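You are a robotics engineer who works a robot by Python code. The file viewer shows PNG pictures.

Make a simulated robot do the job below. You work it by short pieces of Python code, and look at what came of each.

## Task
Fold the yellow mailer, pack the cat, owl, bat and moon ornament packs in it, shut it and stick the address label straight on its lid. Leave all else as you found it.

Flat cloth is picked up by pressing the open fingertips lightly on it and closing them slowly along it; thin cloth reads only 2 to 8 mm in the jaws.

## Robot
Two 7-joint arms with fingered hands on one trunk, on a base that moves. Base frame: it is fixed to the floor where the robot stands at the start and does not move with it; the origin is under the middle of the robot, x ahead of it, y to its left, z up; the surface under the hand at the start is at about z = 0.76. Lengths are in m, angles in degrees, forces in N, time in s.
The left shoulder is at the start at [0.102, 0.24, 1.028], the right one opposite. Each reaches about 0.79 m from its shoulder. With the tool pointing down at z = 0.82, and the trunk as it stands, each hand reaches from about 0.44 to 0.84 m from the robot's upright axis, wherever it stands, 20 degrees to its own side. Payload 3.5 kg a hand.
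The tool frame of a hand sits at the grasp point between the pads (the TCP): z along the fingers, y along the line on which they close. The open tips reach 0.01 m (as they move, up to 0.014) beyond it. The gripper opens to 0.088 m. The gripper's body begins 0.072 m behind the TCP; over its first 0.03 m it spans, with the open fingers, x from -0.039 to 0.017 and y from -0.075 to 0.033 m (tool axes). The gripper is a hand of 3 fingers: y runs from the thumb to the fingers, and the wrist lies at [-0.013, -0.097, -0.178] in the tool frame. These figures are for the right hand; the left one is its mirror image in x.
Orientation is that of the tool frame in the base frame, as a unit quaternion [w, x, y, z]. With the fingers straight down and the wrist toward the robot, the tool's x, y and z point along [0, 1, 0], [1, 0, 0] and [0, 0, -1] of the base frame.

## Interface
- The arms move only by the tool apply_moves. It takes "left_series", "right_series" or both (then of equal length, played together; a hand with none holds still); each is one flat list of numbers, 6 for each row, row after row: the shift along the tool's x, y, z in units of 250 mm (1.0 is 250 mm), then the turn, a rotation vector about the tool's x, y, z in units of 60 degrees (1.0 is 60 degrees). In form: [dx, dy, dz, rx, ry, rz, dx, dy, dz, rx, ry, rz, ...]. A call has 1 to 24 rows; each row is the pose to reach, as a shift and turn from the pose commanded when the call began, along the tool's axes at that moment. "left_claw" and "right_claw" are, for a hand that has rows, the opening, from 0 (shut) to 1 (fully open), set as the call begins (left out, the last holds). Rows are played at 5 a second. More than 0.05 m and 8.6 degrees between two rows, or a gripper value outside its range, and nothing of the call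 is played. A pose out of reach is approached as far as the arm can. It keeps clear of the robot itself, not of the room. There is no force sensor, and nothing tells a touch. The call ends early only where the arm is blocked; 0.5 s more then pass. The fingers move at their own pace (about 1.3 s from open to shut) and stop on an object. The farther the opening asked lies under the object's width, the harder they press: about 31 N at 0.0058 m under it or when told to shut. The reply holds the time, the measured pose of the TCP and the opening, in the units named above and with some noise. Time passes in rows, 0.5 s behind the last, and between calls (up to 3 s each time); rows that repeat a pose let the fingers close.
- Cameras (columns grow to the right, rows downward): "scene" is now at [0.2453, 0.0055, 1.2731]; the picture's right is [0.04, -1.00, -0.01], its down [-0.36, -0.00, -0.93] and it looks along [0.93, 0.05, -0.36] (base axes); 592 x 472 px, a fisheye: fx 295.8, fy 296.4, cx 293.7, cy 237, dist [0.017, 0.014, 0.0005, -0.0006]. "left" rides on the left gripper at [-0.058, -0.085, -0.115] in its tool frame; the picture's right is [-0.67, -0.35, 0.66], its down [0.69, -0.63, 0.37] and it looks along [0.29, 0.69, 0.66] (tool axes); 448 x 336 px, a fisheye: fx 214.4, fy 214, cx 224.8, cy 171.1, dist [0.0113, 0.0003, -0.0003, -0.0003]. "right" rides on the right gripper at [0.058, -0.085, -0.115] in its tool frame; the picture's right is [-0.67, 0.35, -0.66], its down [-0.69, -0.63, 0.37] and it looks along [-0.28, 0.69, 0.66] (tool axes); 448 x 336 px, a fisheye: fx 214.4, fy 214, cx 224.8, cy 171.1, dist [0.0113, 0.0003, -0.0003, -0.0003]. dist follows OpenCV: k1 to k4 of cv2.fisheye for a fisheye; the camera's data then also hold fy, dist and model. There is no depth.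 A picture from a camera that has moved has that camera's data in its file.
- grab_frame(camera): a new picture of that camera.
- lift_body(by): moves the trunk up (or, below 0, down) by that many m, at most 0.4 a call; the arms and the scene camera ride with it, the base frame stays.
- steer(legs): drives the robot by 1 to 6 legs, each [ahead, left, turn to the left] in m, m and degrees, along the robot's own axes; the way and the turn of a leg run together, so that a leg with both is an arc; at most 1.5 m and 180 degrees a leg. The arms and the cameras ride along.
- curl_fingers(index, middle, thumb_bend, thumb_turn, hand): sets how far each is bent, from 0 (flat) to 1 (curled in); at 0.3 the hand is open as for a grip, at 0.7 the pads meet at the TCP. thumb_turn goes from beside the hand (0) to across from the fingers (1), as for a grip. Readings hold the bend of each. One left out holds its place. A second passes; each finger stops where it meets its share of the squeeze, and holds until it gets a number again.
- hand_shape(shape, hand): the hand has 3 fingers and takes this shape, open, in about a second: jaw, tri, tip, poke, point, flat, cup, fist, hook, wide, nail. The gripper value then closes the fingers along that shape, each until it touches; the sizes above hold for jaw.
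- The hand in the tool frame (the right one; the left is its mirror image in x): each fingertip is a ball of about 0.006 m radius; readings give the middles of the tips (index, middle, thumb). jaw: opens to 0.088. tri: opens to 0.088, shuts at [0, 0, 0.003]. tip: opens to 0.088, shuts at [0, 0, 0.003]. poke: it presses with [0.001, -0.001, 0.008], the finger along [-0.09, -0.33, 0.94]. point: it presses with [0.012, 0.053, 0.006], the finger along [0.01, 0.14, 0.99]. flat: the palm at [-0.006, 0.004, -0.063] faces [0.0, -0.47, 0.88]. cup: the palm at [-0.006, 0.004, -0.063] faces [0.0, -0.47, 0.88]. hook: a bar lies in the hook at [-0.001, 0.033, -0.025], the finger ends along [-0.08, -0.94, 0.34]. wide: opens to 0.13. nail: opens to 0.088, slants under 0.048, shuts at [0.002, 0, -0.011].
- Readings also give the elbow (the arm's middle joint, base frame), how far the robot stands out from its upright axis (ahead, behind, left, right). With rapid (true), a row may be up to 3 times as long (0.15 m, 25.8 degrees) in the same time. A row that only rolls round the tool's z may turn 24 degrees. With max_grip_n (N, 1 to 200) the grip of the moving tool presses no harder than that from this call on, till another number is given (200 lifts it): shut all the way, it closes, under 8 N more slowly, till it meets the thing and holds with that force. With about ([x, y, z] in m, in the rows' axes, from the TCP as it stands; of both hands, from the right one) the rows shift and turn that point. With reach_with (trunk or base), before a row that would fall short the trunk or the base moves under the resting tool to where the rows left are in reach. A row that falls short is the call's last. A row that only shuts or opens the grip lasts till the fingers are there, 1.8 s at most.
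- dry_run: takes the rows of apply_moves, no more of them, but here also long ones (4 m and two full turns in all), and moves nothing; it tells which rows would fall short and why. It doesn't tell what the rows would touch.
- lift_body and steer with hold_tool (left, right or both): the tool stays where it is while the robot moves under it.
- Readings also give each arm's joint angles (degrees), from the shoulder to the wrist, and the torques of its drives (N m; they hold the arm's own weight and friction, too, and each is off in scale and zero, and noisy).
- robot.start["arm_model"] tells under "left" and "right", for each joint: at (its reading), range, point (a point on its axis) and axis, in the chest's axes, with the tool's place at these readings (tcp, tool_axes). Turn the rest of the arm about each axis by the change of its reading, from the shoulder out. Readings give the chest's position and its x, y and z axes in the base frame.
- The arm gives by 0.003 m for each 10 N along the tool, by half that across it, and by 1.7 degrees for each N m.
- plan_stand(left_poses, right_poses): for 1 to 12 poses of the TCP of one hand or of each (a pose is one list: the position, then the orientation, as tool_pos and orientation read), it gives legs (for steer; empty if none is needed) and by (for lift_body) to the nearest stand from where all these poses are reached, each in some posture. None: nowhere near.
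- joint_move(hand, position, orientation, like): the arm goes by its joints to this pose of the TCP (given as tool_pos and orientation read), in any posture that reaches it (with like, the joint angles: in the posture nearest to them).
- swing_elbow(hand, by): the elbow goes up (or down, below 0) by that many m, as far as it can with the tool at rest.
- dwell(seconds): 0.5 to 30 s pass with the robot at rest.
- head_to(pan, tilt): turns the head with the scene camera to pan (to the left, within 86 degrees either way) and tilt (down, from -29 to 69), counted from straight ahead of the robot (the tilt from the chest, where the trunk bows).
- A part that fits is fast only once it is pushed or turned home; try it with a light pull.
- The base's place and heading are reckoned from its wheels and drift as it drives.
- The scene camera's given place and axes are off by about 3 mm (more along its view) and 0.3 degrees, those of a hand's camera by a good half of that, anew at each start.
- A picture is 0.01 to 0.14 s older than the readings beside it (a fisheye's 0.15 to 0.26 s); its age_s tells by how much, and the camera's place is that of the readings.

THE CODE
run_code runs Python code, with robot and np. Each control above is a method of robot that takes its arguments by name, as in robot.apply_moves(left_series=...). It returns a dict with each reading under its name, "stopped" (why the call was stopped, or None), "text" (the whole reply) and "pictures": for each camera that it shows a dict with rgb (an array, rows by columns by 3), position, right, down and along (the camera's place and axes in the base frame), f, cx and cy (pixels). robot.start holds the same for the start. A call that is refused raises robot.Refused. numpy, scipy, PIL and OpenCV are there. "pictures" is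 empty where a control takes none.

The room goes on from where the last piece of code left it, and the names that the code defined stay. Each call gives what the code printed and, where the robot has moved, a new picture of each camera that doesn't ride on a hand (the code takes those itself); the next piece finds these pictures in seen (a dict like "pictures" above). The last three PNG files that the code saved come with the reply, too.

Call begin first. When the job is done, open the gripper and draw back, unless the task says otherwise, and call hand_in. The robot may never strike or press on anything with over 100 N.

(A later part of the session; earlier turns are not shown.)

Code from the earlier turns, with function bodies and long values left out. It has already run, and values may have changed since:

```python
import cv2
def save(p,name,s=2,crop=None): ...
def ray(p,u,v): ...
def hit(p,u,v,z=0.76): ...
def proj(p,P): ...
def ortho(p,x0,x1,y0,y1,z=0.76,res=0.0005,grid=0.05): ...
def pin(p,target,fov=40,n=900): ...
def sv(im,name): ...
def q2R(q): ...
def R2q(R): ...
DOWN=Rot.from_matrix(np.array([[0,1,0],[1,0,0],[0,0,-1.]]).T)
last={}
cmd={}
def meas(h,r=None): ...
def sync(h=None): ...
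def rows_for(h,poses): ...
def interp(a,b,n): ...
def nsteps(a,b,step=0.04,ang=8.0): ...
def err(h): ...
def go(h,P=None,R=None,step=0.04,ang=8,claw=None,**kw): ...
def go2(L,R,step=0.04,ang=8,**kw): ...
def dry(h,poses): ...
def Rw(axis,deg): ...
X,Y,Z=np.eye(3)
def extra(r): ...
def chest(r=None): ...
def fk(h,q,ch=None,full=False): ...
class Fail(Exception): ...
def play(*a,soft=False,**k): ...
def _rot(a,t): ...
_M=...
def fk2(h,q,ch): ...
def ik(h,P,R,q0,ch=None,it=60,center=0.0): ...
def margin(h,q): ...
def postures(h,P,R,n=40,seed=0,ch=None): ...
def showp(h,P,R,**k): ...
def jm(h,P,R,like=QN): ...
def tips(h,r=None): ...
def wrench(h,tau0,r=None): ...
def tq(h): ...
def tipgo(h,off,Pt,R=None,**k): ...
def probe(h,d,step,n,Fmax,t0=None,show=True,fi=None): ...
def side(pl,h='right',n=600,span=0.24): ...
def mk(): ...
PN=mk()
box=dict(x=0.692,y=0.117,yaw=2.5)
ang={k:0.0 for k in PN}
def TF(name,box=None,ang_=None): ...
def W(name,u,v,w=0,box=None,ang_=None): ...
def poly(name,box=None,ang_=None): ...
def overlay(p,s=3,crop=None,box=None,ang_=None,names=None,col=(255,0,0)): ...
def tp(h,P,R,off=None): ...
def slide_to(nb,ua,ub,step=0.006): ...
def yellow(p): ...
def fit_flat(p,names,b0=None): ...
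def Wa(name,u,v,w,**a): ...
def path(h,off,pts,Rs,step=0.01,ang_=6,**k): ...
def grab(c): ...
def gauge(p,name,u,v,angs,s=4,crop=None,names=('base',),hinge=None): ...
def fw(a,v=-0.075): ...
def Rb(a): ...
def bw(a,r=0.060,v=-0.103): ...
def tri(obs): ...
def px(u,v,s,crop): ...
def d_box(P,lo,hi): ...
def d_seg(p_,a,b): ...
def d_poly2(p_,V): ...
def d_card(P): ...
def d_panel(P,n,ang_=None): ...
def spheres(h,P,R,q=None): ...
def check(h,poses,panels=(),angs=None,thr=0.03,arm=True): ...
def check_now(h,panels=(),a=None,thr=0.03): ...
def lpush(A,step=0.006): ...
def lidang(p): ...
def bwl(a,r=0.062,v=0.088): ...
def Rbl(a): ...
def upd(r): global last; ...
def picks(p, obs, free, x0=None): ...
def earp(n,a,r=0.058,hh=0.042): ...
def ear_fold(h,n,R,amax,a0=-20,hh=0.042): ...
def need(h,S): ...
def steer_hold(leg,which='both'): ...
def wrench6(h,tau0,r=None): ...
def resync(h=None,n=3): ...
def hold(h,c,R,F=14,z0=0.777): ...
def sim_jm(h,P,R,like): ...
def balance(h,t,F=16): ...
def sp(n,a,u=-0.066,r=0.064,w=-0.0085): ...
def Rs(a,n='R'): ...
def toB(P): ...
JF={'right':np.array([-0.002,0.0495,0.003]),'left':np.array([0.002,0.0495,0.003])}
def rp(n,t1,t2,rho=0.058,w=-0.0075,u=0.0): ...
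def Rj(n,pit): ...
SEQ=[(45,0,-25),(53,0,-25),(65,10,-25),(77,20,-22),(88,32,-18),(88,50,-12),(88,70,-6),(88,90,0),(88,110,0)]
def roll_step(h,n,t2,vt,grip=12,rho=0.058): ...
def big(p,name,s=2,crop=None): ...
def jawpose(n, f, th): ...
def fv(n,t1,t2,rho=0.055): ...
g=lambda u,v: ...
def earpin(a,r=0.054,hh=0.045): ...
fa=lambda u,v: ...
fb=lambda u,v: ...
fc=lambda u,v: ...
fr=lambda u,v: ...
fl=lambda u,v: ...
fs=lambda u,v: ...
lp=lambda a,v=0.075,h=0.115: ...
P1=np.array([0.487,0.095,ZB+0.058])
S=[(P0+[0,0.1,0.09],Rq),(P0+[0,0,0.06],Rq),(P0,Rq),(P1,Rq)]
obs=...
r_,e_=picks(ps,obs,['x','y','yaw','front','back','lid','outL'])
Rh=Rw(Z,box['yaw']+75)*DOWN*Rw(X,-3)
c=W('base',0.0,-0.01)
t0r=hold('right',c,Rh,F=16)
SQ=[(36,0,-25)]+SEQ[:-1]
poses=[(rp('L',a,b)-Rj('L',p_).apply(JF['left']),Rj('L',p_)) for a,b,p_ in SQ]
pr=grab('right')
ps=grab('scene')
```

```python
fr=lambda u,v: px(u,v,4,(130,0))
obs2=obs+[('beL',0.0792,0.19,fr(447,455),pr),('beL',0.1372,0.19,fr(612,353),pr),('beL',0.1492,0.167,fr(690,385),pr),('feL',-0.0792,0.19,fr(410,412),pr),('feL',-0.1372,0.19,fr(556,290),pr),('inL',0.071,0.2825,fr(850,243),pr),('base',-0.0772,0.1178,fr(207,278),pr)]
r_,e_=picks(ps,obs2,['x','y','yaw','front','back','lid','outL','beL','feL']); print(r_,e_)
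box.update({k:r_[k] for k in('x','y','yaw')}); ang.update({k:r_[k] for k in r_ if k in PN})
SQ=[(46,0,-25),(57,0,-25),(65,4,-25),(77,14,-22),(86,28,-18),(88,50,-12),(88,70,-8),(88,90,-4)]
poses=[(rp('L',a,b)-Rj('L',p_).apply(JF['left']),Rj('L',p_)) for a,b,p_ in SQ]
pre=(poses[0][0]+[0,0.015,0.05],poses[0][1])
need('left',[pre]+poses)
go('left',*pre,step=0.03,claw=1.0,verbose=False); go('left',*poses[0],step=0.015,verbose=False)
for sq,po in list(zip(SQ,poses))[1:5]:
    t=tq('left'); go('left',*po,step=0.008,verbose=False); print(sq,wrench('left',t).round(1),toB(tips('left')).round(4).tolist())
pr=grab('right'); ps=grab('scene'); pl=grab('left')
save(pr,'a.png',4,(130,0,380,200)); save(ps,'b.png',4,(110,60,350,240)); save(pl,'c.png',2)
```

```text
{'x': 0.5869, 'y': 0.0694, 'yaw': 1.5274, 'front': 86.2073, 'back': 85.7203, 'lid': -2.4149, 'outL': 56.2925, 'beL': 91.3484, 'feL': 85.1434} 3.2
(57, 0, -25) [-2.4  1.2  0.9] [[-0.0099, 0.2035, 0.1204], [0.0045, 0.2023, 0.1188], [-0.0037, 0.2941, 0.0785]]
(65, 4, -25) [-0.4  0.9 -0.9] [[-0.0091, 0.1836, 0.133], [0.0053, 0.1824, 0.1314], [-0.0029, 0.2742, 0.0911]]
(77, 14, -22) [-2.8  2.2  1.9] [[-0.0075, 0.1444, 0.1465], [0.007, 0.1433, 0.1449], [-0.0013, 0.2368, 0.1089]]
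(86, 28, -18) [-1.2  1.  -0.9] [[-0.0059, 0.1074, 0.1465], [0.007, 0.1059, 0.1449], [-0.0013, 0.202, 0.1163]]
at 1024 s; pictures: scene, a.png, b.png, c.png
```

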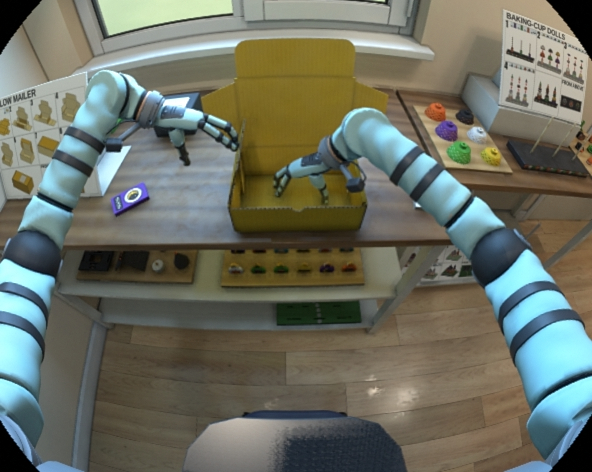

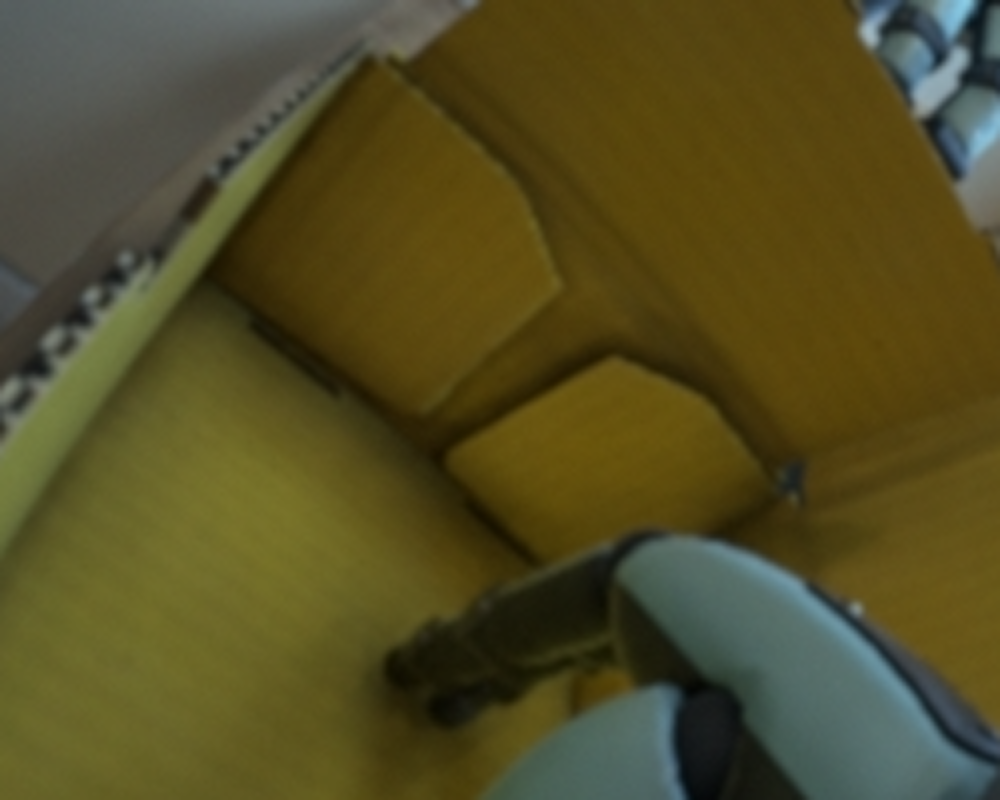

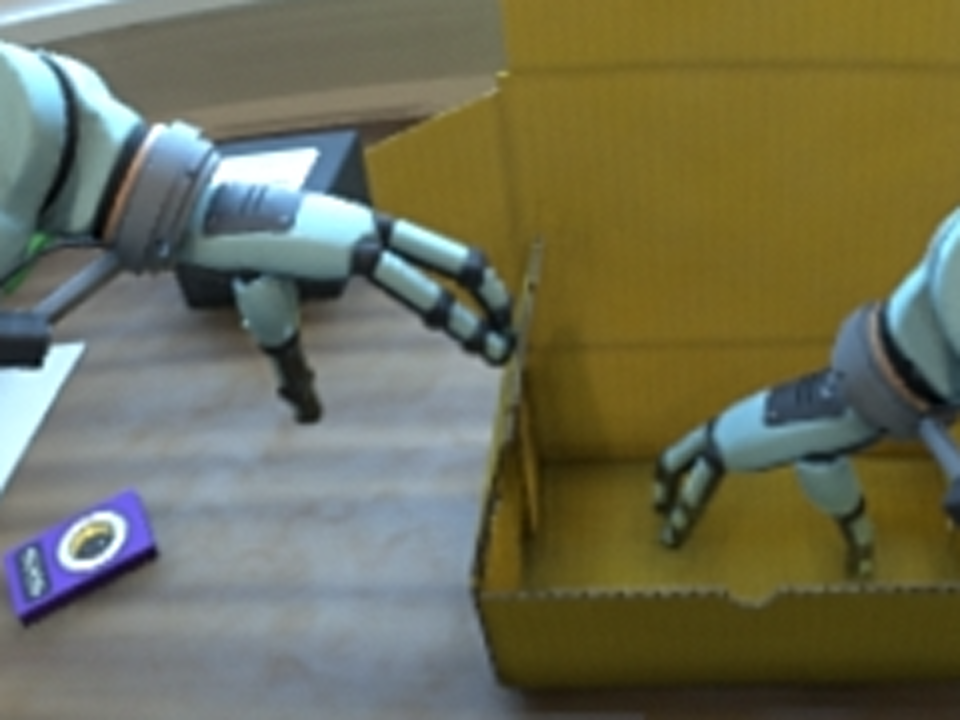

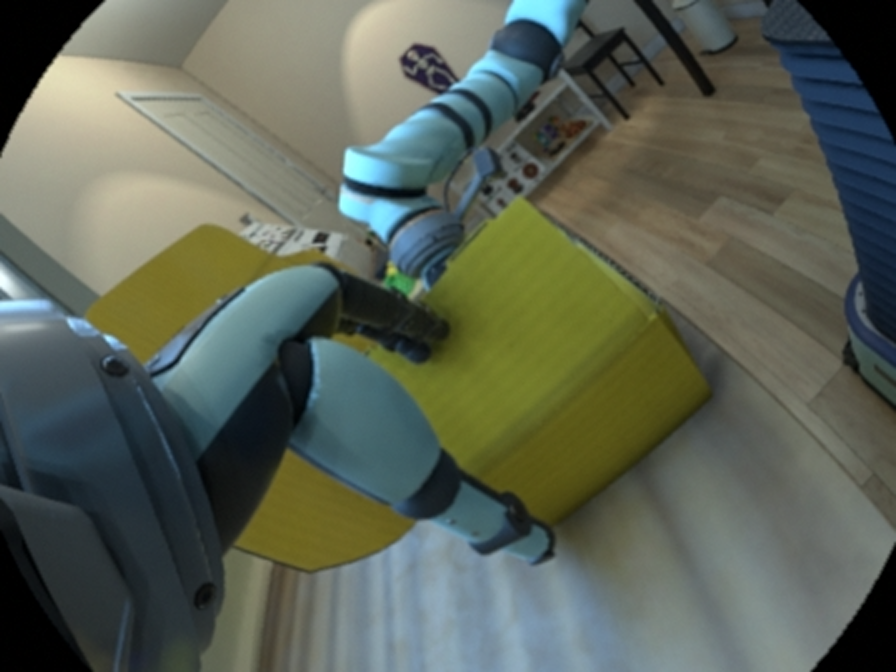

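```python
for a,b,p_ in [(88,42,-16),(88,56,-14),(88,70,-12),(88,84,-12),(88,98,-14)]:
    t=tq('left'); tipgo('left',JF['left'],rp('L',a,b,rho=0.056),Rj('L',p_),step=0.008,verbose=False); print(b,wrench('left',t).round(1),toB(tips('left')).round(4).tolist())
pr=grab('right'); ps=grab('scene'); pl=grab('left')
save(pr,'a.png',4,(130,0,380,200)); save(ps,'b.png',4,(110,60,350,240)); save(pl,'c.png',4,(190,70,400,300))
```

```text
42 [-1.9  2.9  3. ] [[-0.0065, 0.0907, 0.139], [0.0086, 0.0899, 0.1377], [-0.0019, 0.186, 0.1113]]
56 [ 1.8 -0.6 -1.3] [[-0.0072, 0.0768, 0.1287], [0.0071, 0.077, 0.1274], [-0.0023, 0.1731, 0.1047]]
70 [-1.4  0.3  0.7] [[-0.0082, 0.0688, 0.1181], [0.0044, 0.0661, 0.1173], [-0.0035, 0.166, 0.0978]]
84 [-1.5  0.2  0.2] [[-0.0065, 0.0607, 0.1045], [0.0061, 0.0579, 0.1037], [-0.0019, 0.1578, 0.084]]
98 [ 1.7 -1.7  0.2] [[-0.0085, 0.0581, 0.0888], [0.0057, 0.0566, 0.0875], [-0.0036, 0.1545, 0.0652]]
at 1032 s; pictures: scene, a.png, b.png, c.png
```

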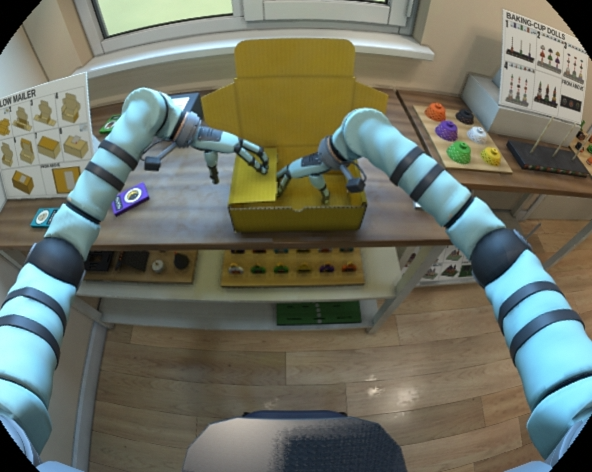

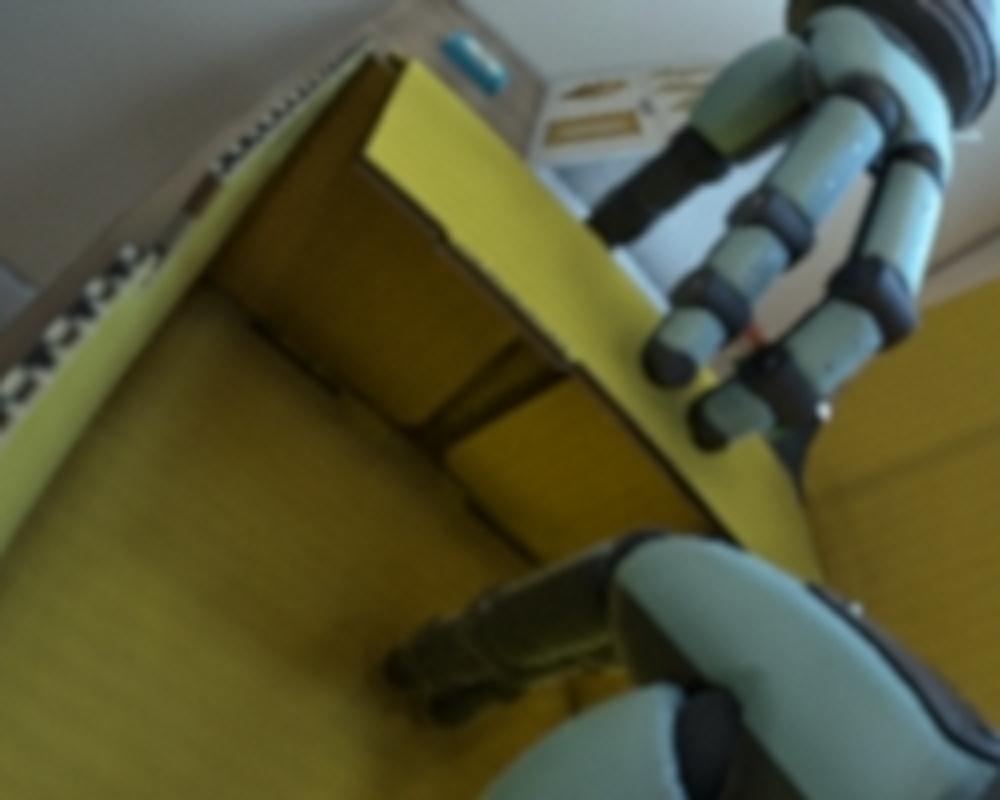

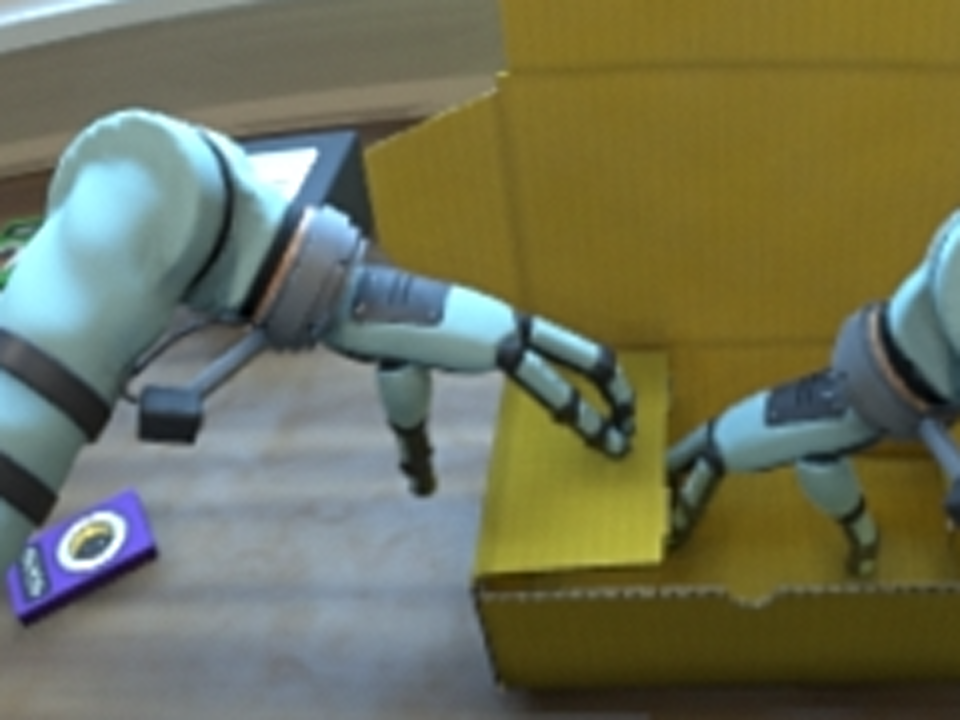

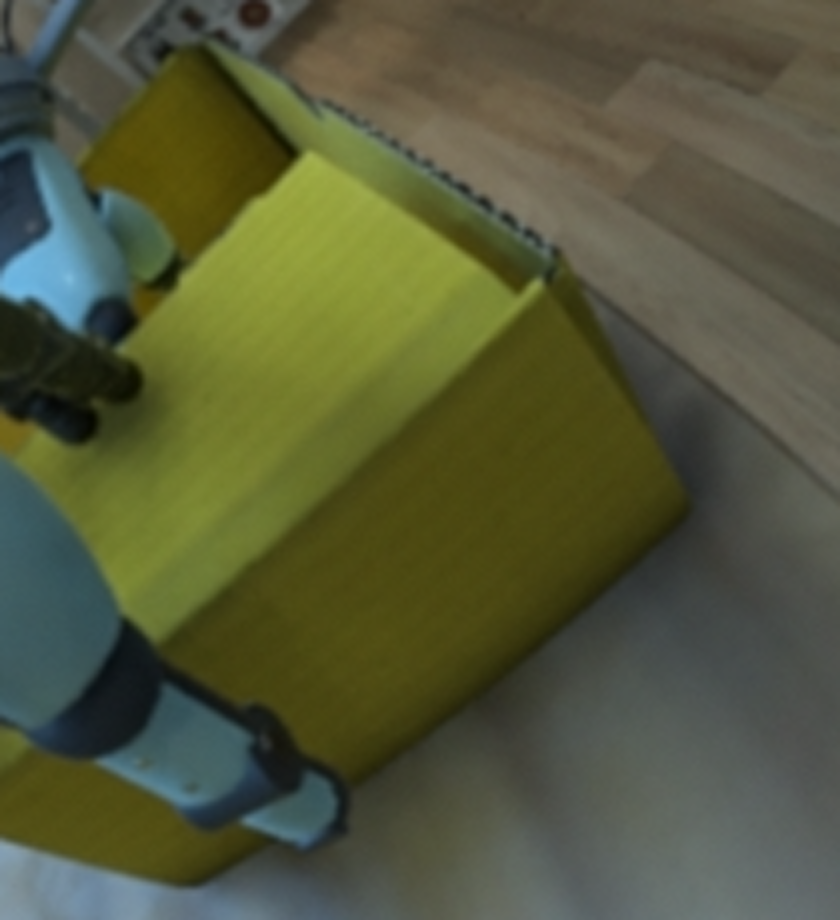

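```python
P,R,c_,pit=jawpose('L',fv('L',88,100),(0.1295,0.054)); print(c_,pit)
go('left',P,R,step=0.004,ang=3,claw=c_,max_grip_n=15,verbose=False); print(toB(tips('left')).round(4).tolist())
go('right',cmd['right'][0]+[0,0,0.02],step=0.006,verbose=False)
go('right',W('base',0.0,-0.045,0.025),Rh,step=0.015,claw=0.45,verbose=False)
t1_=tq('left')
for t2,zt in [(110,0.052),(118,0.052),(126,0.053),(132,0.052),(137,0.049),(143,0.045),(149,0.040)]:
    P,R,c_,pit=jawpose('L',fv('L',89,t2),(0.1275,zt)); t=tq('left'); go('left',P,R,step=0.004,ang=3,claw=c_,verbose=False)
    F=wrench('left',t); e=meas('left')[0]-cmd['left'][0]; print(t2,'c %.2f pit %.0f'%(c_,pit),F.round(1),(e*1000).round(1),toB(tips('left')).round(4).tolist())
    if e[2]>0.006: break
pr=grab('right'); ps=grab('scene'); pl=grab('left')
save(pr,'a.png',4,(130,0,380,200)); save(ps,'b.png',4,(110,60,350,240)); save(pl,'c.png',4,(190,70,400,300))
```

```text
0.7180144020665922 -23.764756191515016
[[-0.0061, 0.062, 0.0841], [0.0083, 0.0608, 0.0842], [-0.0006, 0.1318, 0.0545]]
110 c 0.67 pit -17 [ 0.3 -0.1  0.1] [ 0.4 -0.7  0.6] [[-0.0037, 0.0582, 0.0738], [0.0099, 0.0586, 0.0736], [-0.0001, 0.1272, 0.0525]]
118 c 0.63 pit -11 [-2.4  1.4  2.4] [-0.7 -0.5 -0. ] [[-0.0057, 0.0599, 0.0658], [0.0078, 0.061, 0.0655], [-0.0009, 0.1285, 0.0523]]
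126 c 0.58 pit -4 [-0.2 -0.7 -1.6] [ 1.2 -0.   0. ] [[-0.0039, 0.0642, 0.0579], [0.0096, 0.0642, 0.0574], [0.0017, 0.1285, 0.053]]
132 c 0.55 pit -0 [-1.9  0.8  1. ] [ 1.1  0.2 -0.8] [[-0.0041, 0.0676, 0.0511], [0.0103, 0.0662, 0.0514], [0.0014, 0.1284, 0.0515]]
137 c 0.52 pit 1 [ 1.1 -0.1 -0.3] [ 0.6 -1.2 -1. ] [[-0.0039, 0.0691, 0.0471], [0.0097, 0.0687, 0.0469], [0.0008, 0.1238, 0.0479]]
143 c 0.48 pit 2 [-1.1  0.1  1.2] [ 1.3 -1.   0.1] [[-0.0031, 0.073, 0.0436], [0.01, 0.0723, 0.043], [0.0012, 0.1272, 0.0458]]
149 c 0.43 pit 1 [-1.1  2.2 -1. ] [ 1.9 -0.5 -0.8] [[-0.0033, 0.0787, 0.0377], [0.011, 0.0772, 0.0387], [0.0011, 0.1232, 0.0408]]
at 1045 s; pictures: scene, a.png, b.png, c.png
```

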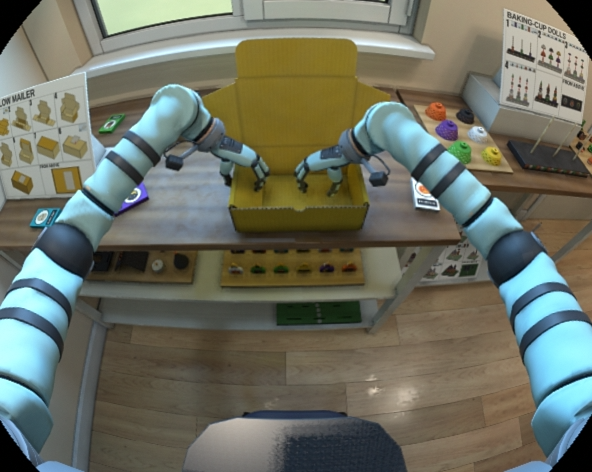

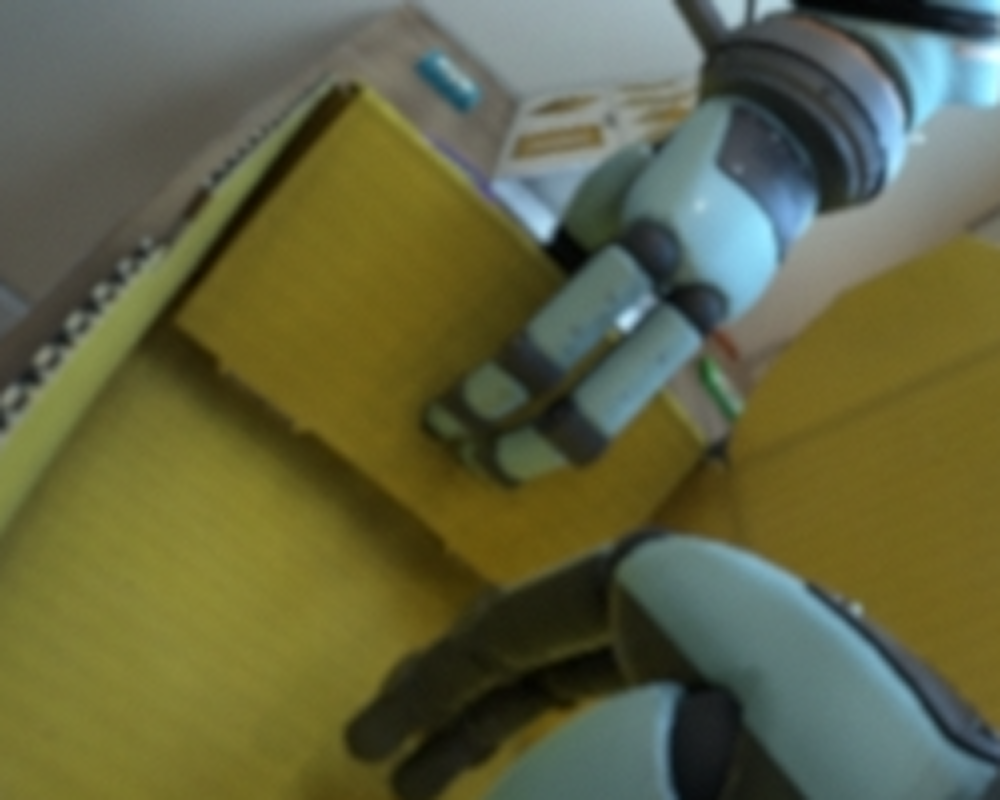

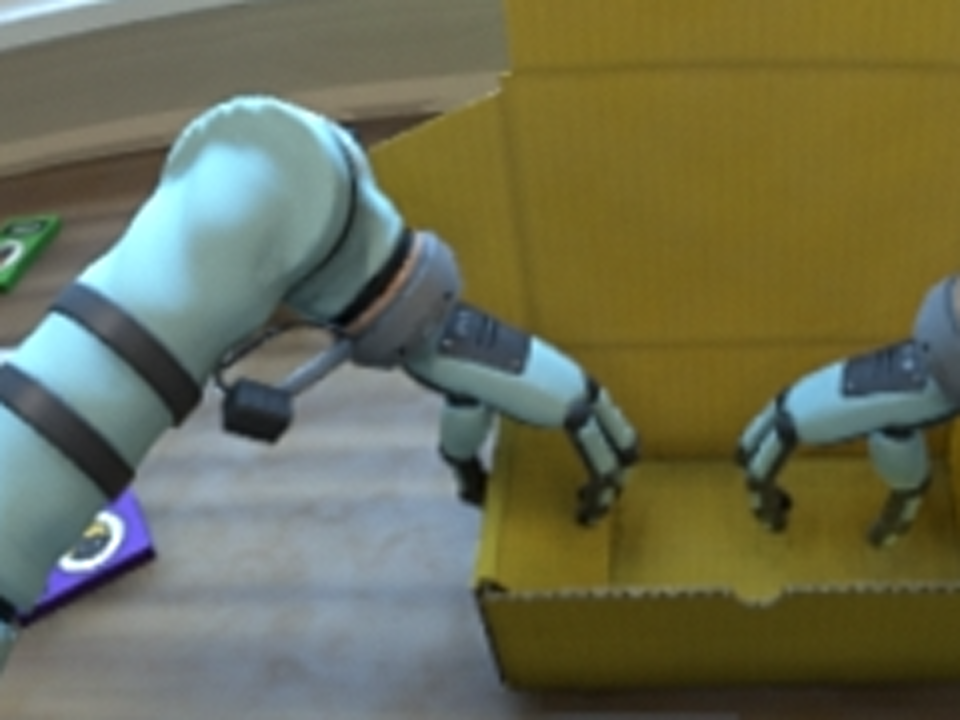

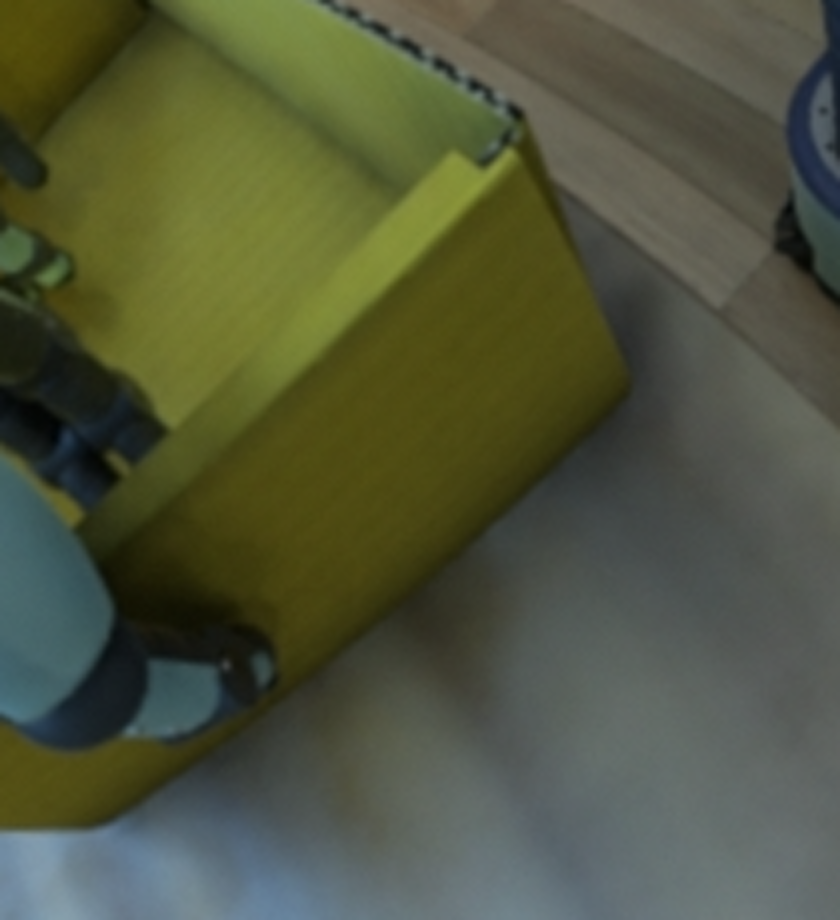

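```python
for t2,rho in [(155,0.052),(161,0.050),(167,0.049),(173,0.049)]:
    f=fv('L',90,t2,rho); zt=f[1]-0.002
    P,R,c_,pit=jawpose('L',f,(0.126,zt)); t=tq('left'); go('left',P,R,step=0.004,ang=3,claw=c_,verbose=False)
    F=wrench('left',t); e=meas('left')[0]-cmd['left'][0]; print(t2,'c %.2f pit %.0f'%(c_,pit),F.round(1),(e*1000).round(1),toB(tips('left')).round(4).tolist(),last['left_finger_gap'])
pr1=grab('right')
P=W('base',0,0.1150,0.031); R=Rj('L',-2)
go('left',P,R,step=0.003,claw=0.12,verbose=False); print(last['left_finger_gap'],toB(tips('left')).round(4).tolist())
play(L=[(P,R)]*3,lc=0.0,max_grip_n=25); print(last['left_finger_gap'],toB(tips('left')).round(4).tolist())
pr=grab('right'); ps=grab('scene'); pl=grab('left')
sv(np.hstack([cv2.resize(p_['rgb'][10:160,160:320],None,fx=5,fy=5,interpolation=cv2.INTER_CUBIC) for p_ in (pr1,pr)]),'a.png'); save(ps,'b.png',4,(110,60,350,240)); save(pl,'c.png',4,(190,50,400,280))
```

```text
155 c 0.35 pit -3 [ 4.3 -2.7 -0.5] [ 1.4  1.  -0.7] [[-0.0033, 0.0886, 0.0357], [0.0107, 0.0876, 0.0372], [0.0021, 0.1189, 0.0366]] 0.026
161 c 0.29 pit -3 [-1.6  0.   0.5] [ 0.7 -0.7  1.2] [[-0.0044, 0.088, 0.0366], [0.0102, 0.088, 0.0373], [0.0009, 0.1215, 0.0357]] 0.0245
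167 c 0.23 pit -3 [ 0.7 -1.3  0.6] [ 0.2 -1.7  0.8] [[-0.005, 0.0904, 0.035], [0.0097, 0.0895, 0.0353], [0.0005, 0.1211, 0.0353]] 0.0224
173 c 0.18 pit -4 [-0.9 -1.   6.5] [ 0.7 -2.4  2.9] [[-0.0045, 0.0921, 0.035], [0.0102, 0.0913, 0.0354], [0.0006, 0.1213, 0.0342]] 0.0221
0.0222 [[-0.0058, 0.0947, 0.034], [0.0089, 0.0939, 0.0344], [-0.0, 0.1244, 0.0343]]
left at [0.5833 0.1817 0.7974] err mm [-0.5 -2.7  5.2] ang [-0.7 -0.2  0.1] gap 0.021
0.021 [[-0.0058, 0.0949, 0.0341], [0.0091, 0.0942, 0.0351], [-0.0003, 0.123, 0.0342]]
at 1049 s; pictures: scene, a.png, b.png, c.png
```

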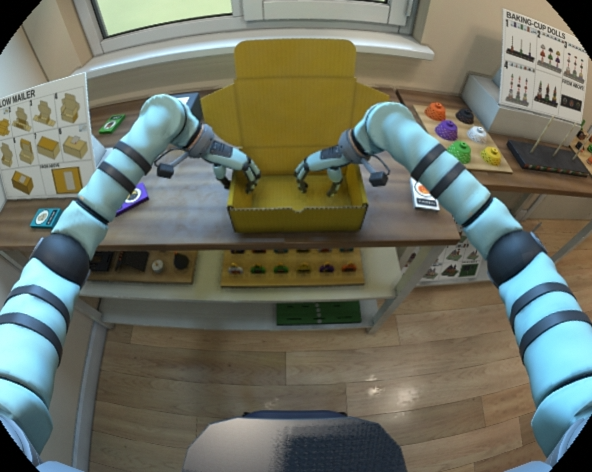

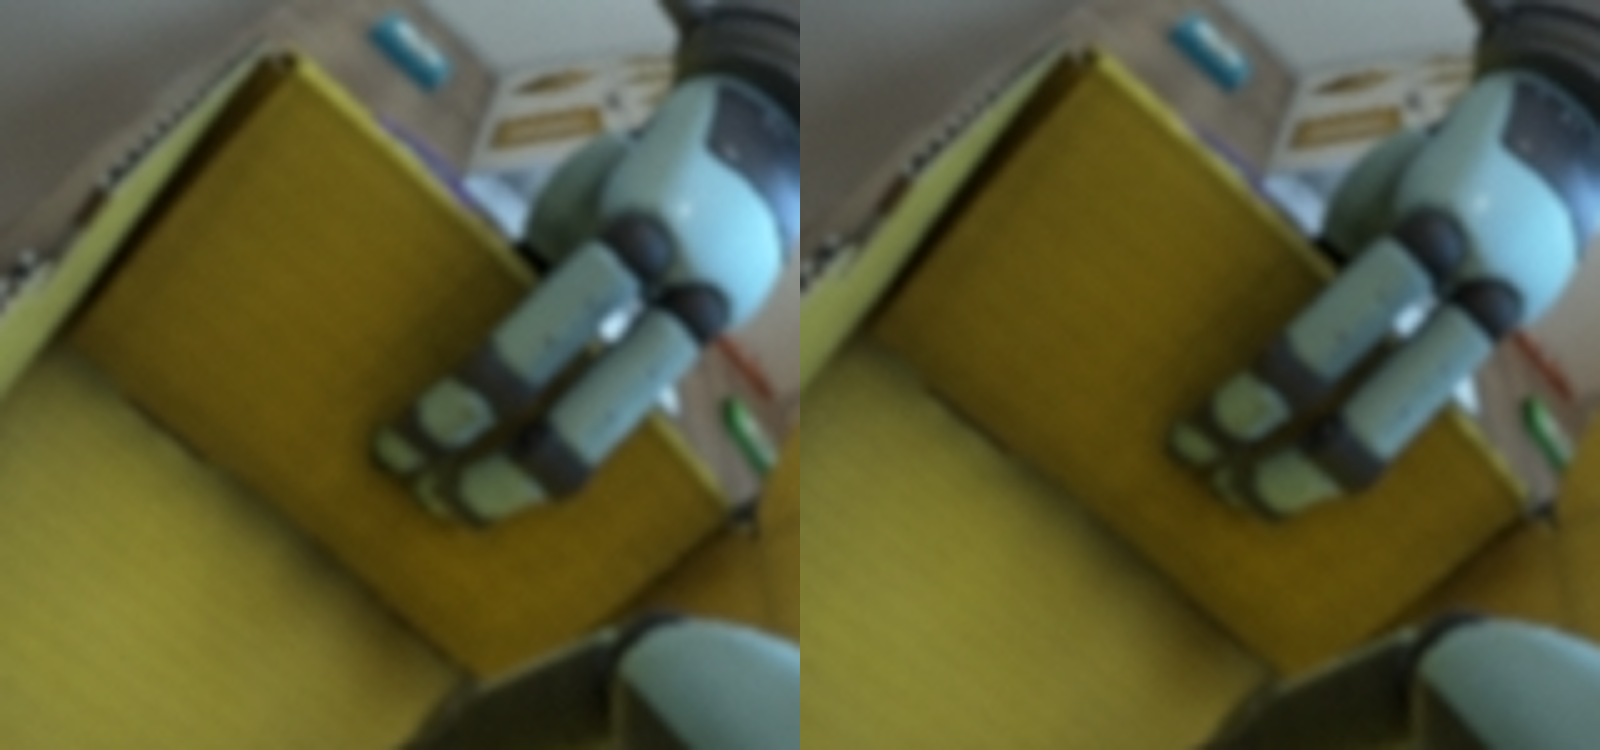

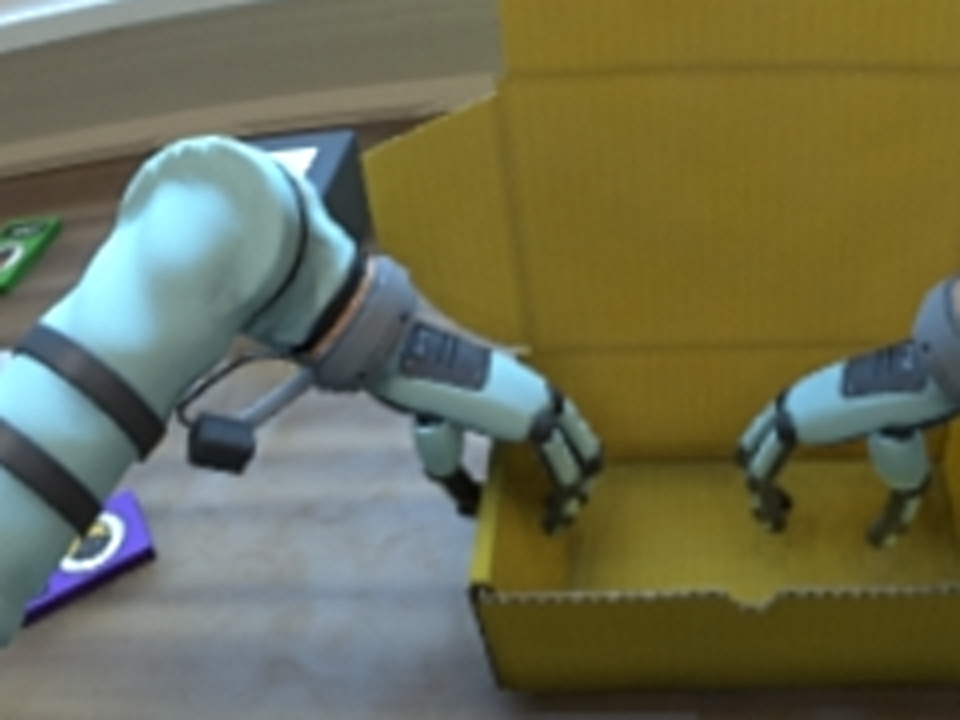

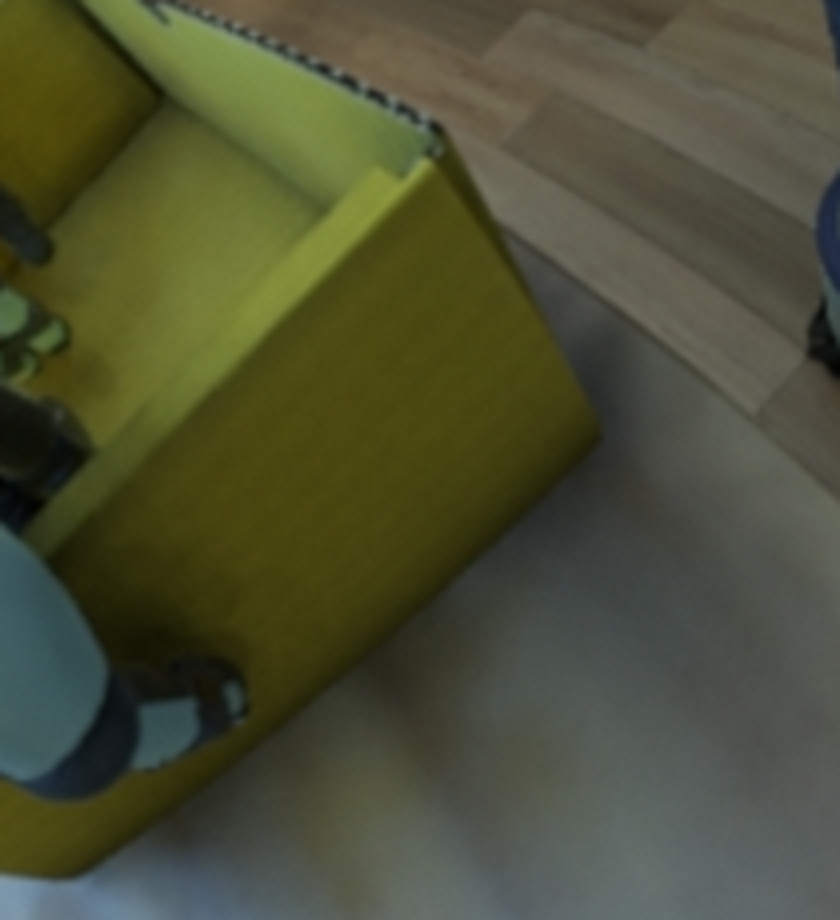

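```python
go('left',W('base',0,0.1135,0.0345),R,step=0.002,verbose=False); print(last['left_finger_gap'],toB(tips('left')).round(4).tolist()); err('left')
for pit in (-5,-8,-11,-14):
    R=Rj('L',pit); th=W('base',0,0.123,0.0335)
    P=th-R.apply([0,-0.010,0.002]); go('left',P,R,step=0.002,ang=2,verbose=False)
    print(pit,last['left_finger_gap'],toB(tips('left')).round(4).tolist()); err('left')
    if last['left_finger_gap']<0.013: break
pr=grab('right'); ps=grab('scene'); pl=grab('left')
save(pr,'a.png',5,(160,10,320,160)); save(ps,'b.png',4,(110,60,350,240)); save(pl,'c.png',4,(190,50,400,280))
```

```text
0.0204 [[-0.0035, 0.0964, 0.0338], [0.0108, 0.0953, 0.0347], [0.0016, 0.1232, 0.0342]]
left at [0.5852 0.182  0.7974] err mm [ 1.3 -0.9  1.7] ang [-0.5 -0.1 -0. ] gap 0.0204
-5 0.0194 [[-0.0037, 0.0978, 0.0351], [0.0118, 0.097, 0.0352], [0.0017, 0.1235, 0.0337]]
left at [0.5852 0.1824 0.7973] err mm [ 1.3 -0.2 -0.3] ang [-0.   0.2 -0.3] gap 0.0194
-8 0.0188 [[-0.0036, 0.0989, 0.0368], [0.0121, 0.0978, 0.0375], [0.0028, 0.1233, 0.035]]
left at [0.5861 0.1826 0.7983] err mm [ 2.2 -0.1  0.2] ang [-0.1 -0.  -0. ] gap 0.0188
-11 0.018 [[-0.0038, 0.099, 0.038], [0.0119, 0.0979, 0.0387], [0.0018, 0.1208, 0.0361]]
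left at [0.5859 0.1827 0.7987] err mm [ 2.  -0.2  0.1] ang [-0.1  0.  -0. ] gap 0.018
-14 0.0109 [[-0.0069, 0.1043, 0.038], [0.0091, 0.1009, 0.0381], [0.0014, 0.1185, 0.0372]]
left at [0.5832 0.1834 0.7989] err mm [-0.7  0.3 -0.2] ang [ 0.1  0.2 -0. ] gap 0.0109
at 1055 s; pictures: scene, a.png, b.png, c.png
```

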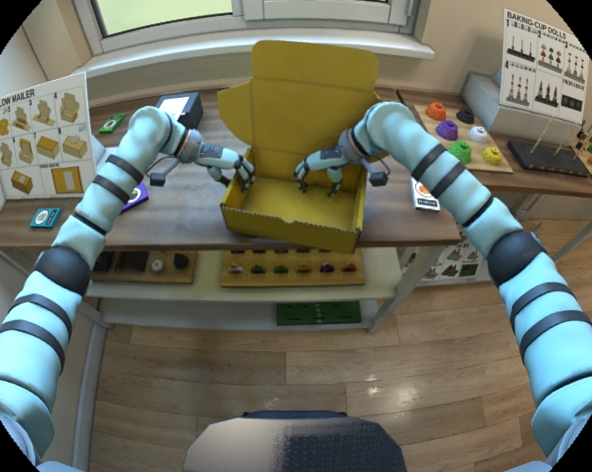

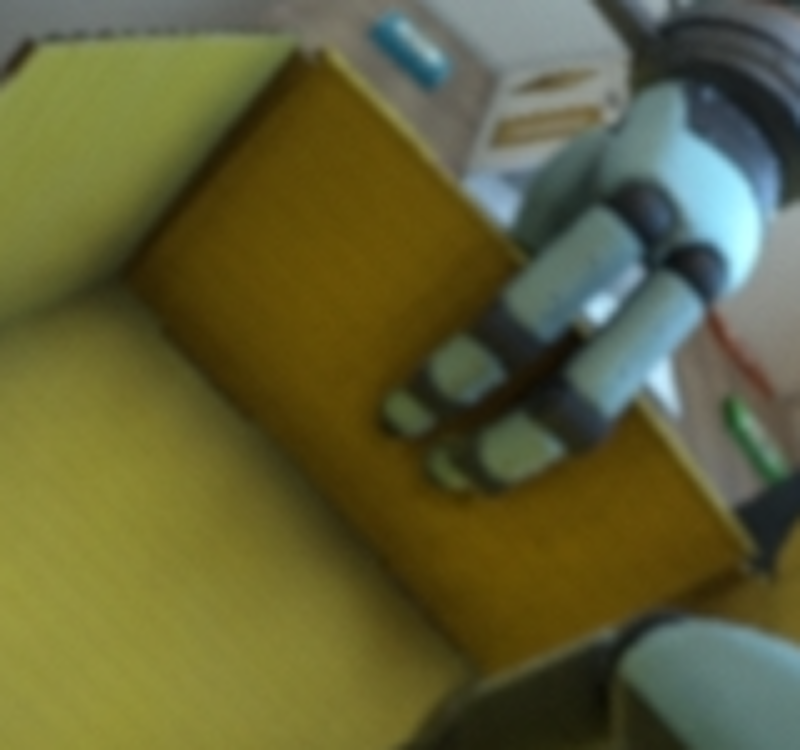

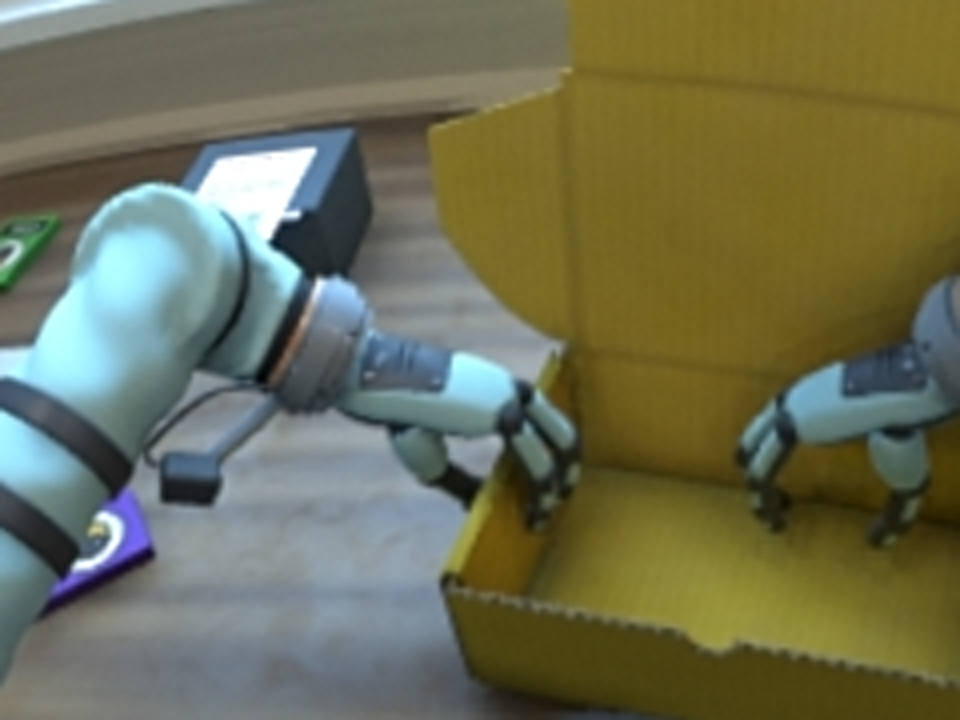

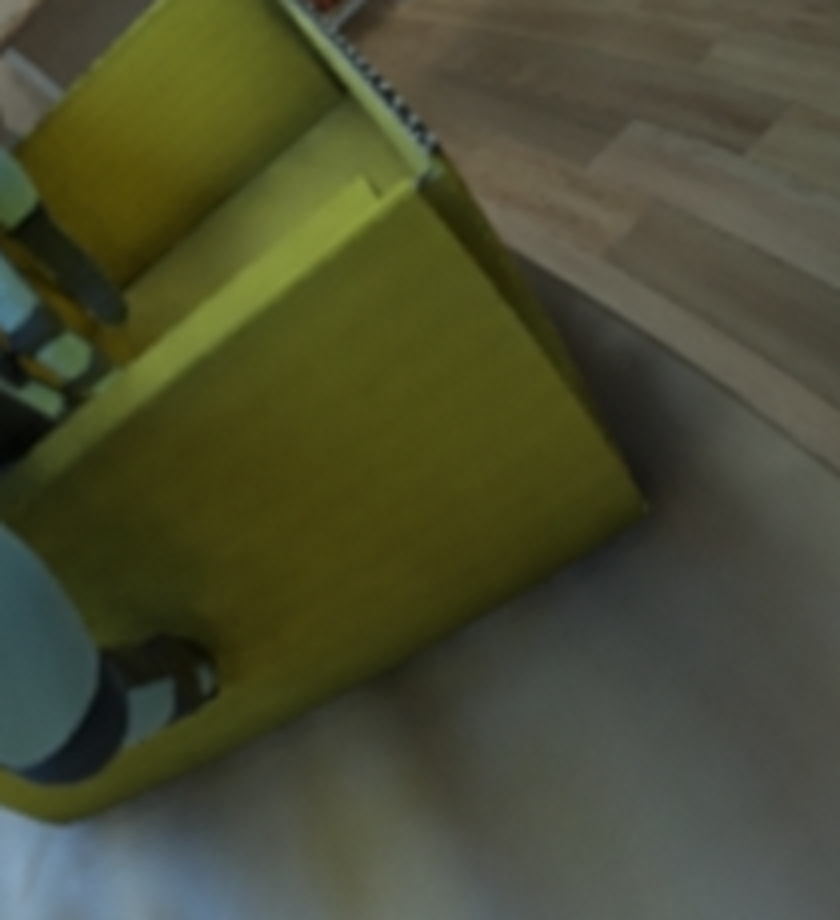

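```python
go('right',cmd['right'][0]+[-0.03,0,0.03],step=0.01,verbose=False)
go('right',cmd['right'][0]+[-0.04,0,0.08],step=0.02,verbose=False)
for c_ in (0.16,0.25,0.4):
    play(L=[cmd['left']]*2,lc=c_,verbose=False); print(c_,last['left_finger_gap'])
pr=grab('right'); ps=grab('scene'); pl=grab('left')
save(pr,'a.png',2); save(ps,'b.png',4,(170,20,410,260)); save(pl,'c.png',4,(190,50,400,280))
```

```text
0.16 0.0146
0.25 0.0212
0.4 0.0333
at 1061 s; pictures: scene, a.png, b.png, c.png
```

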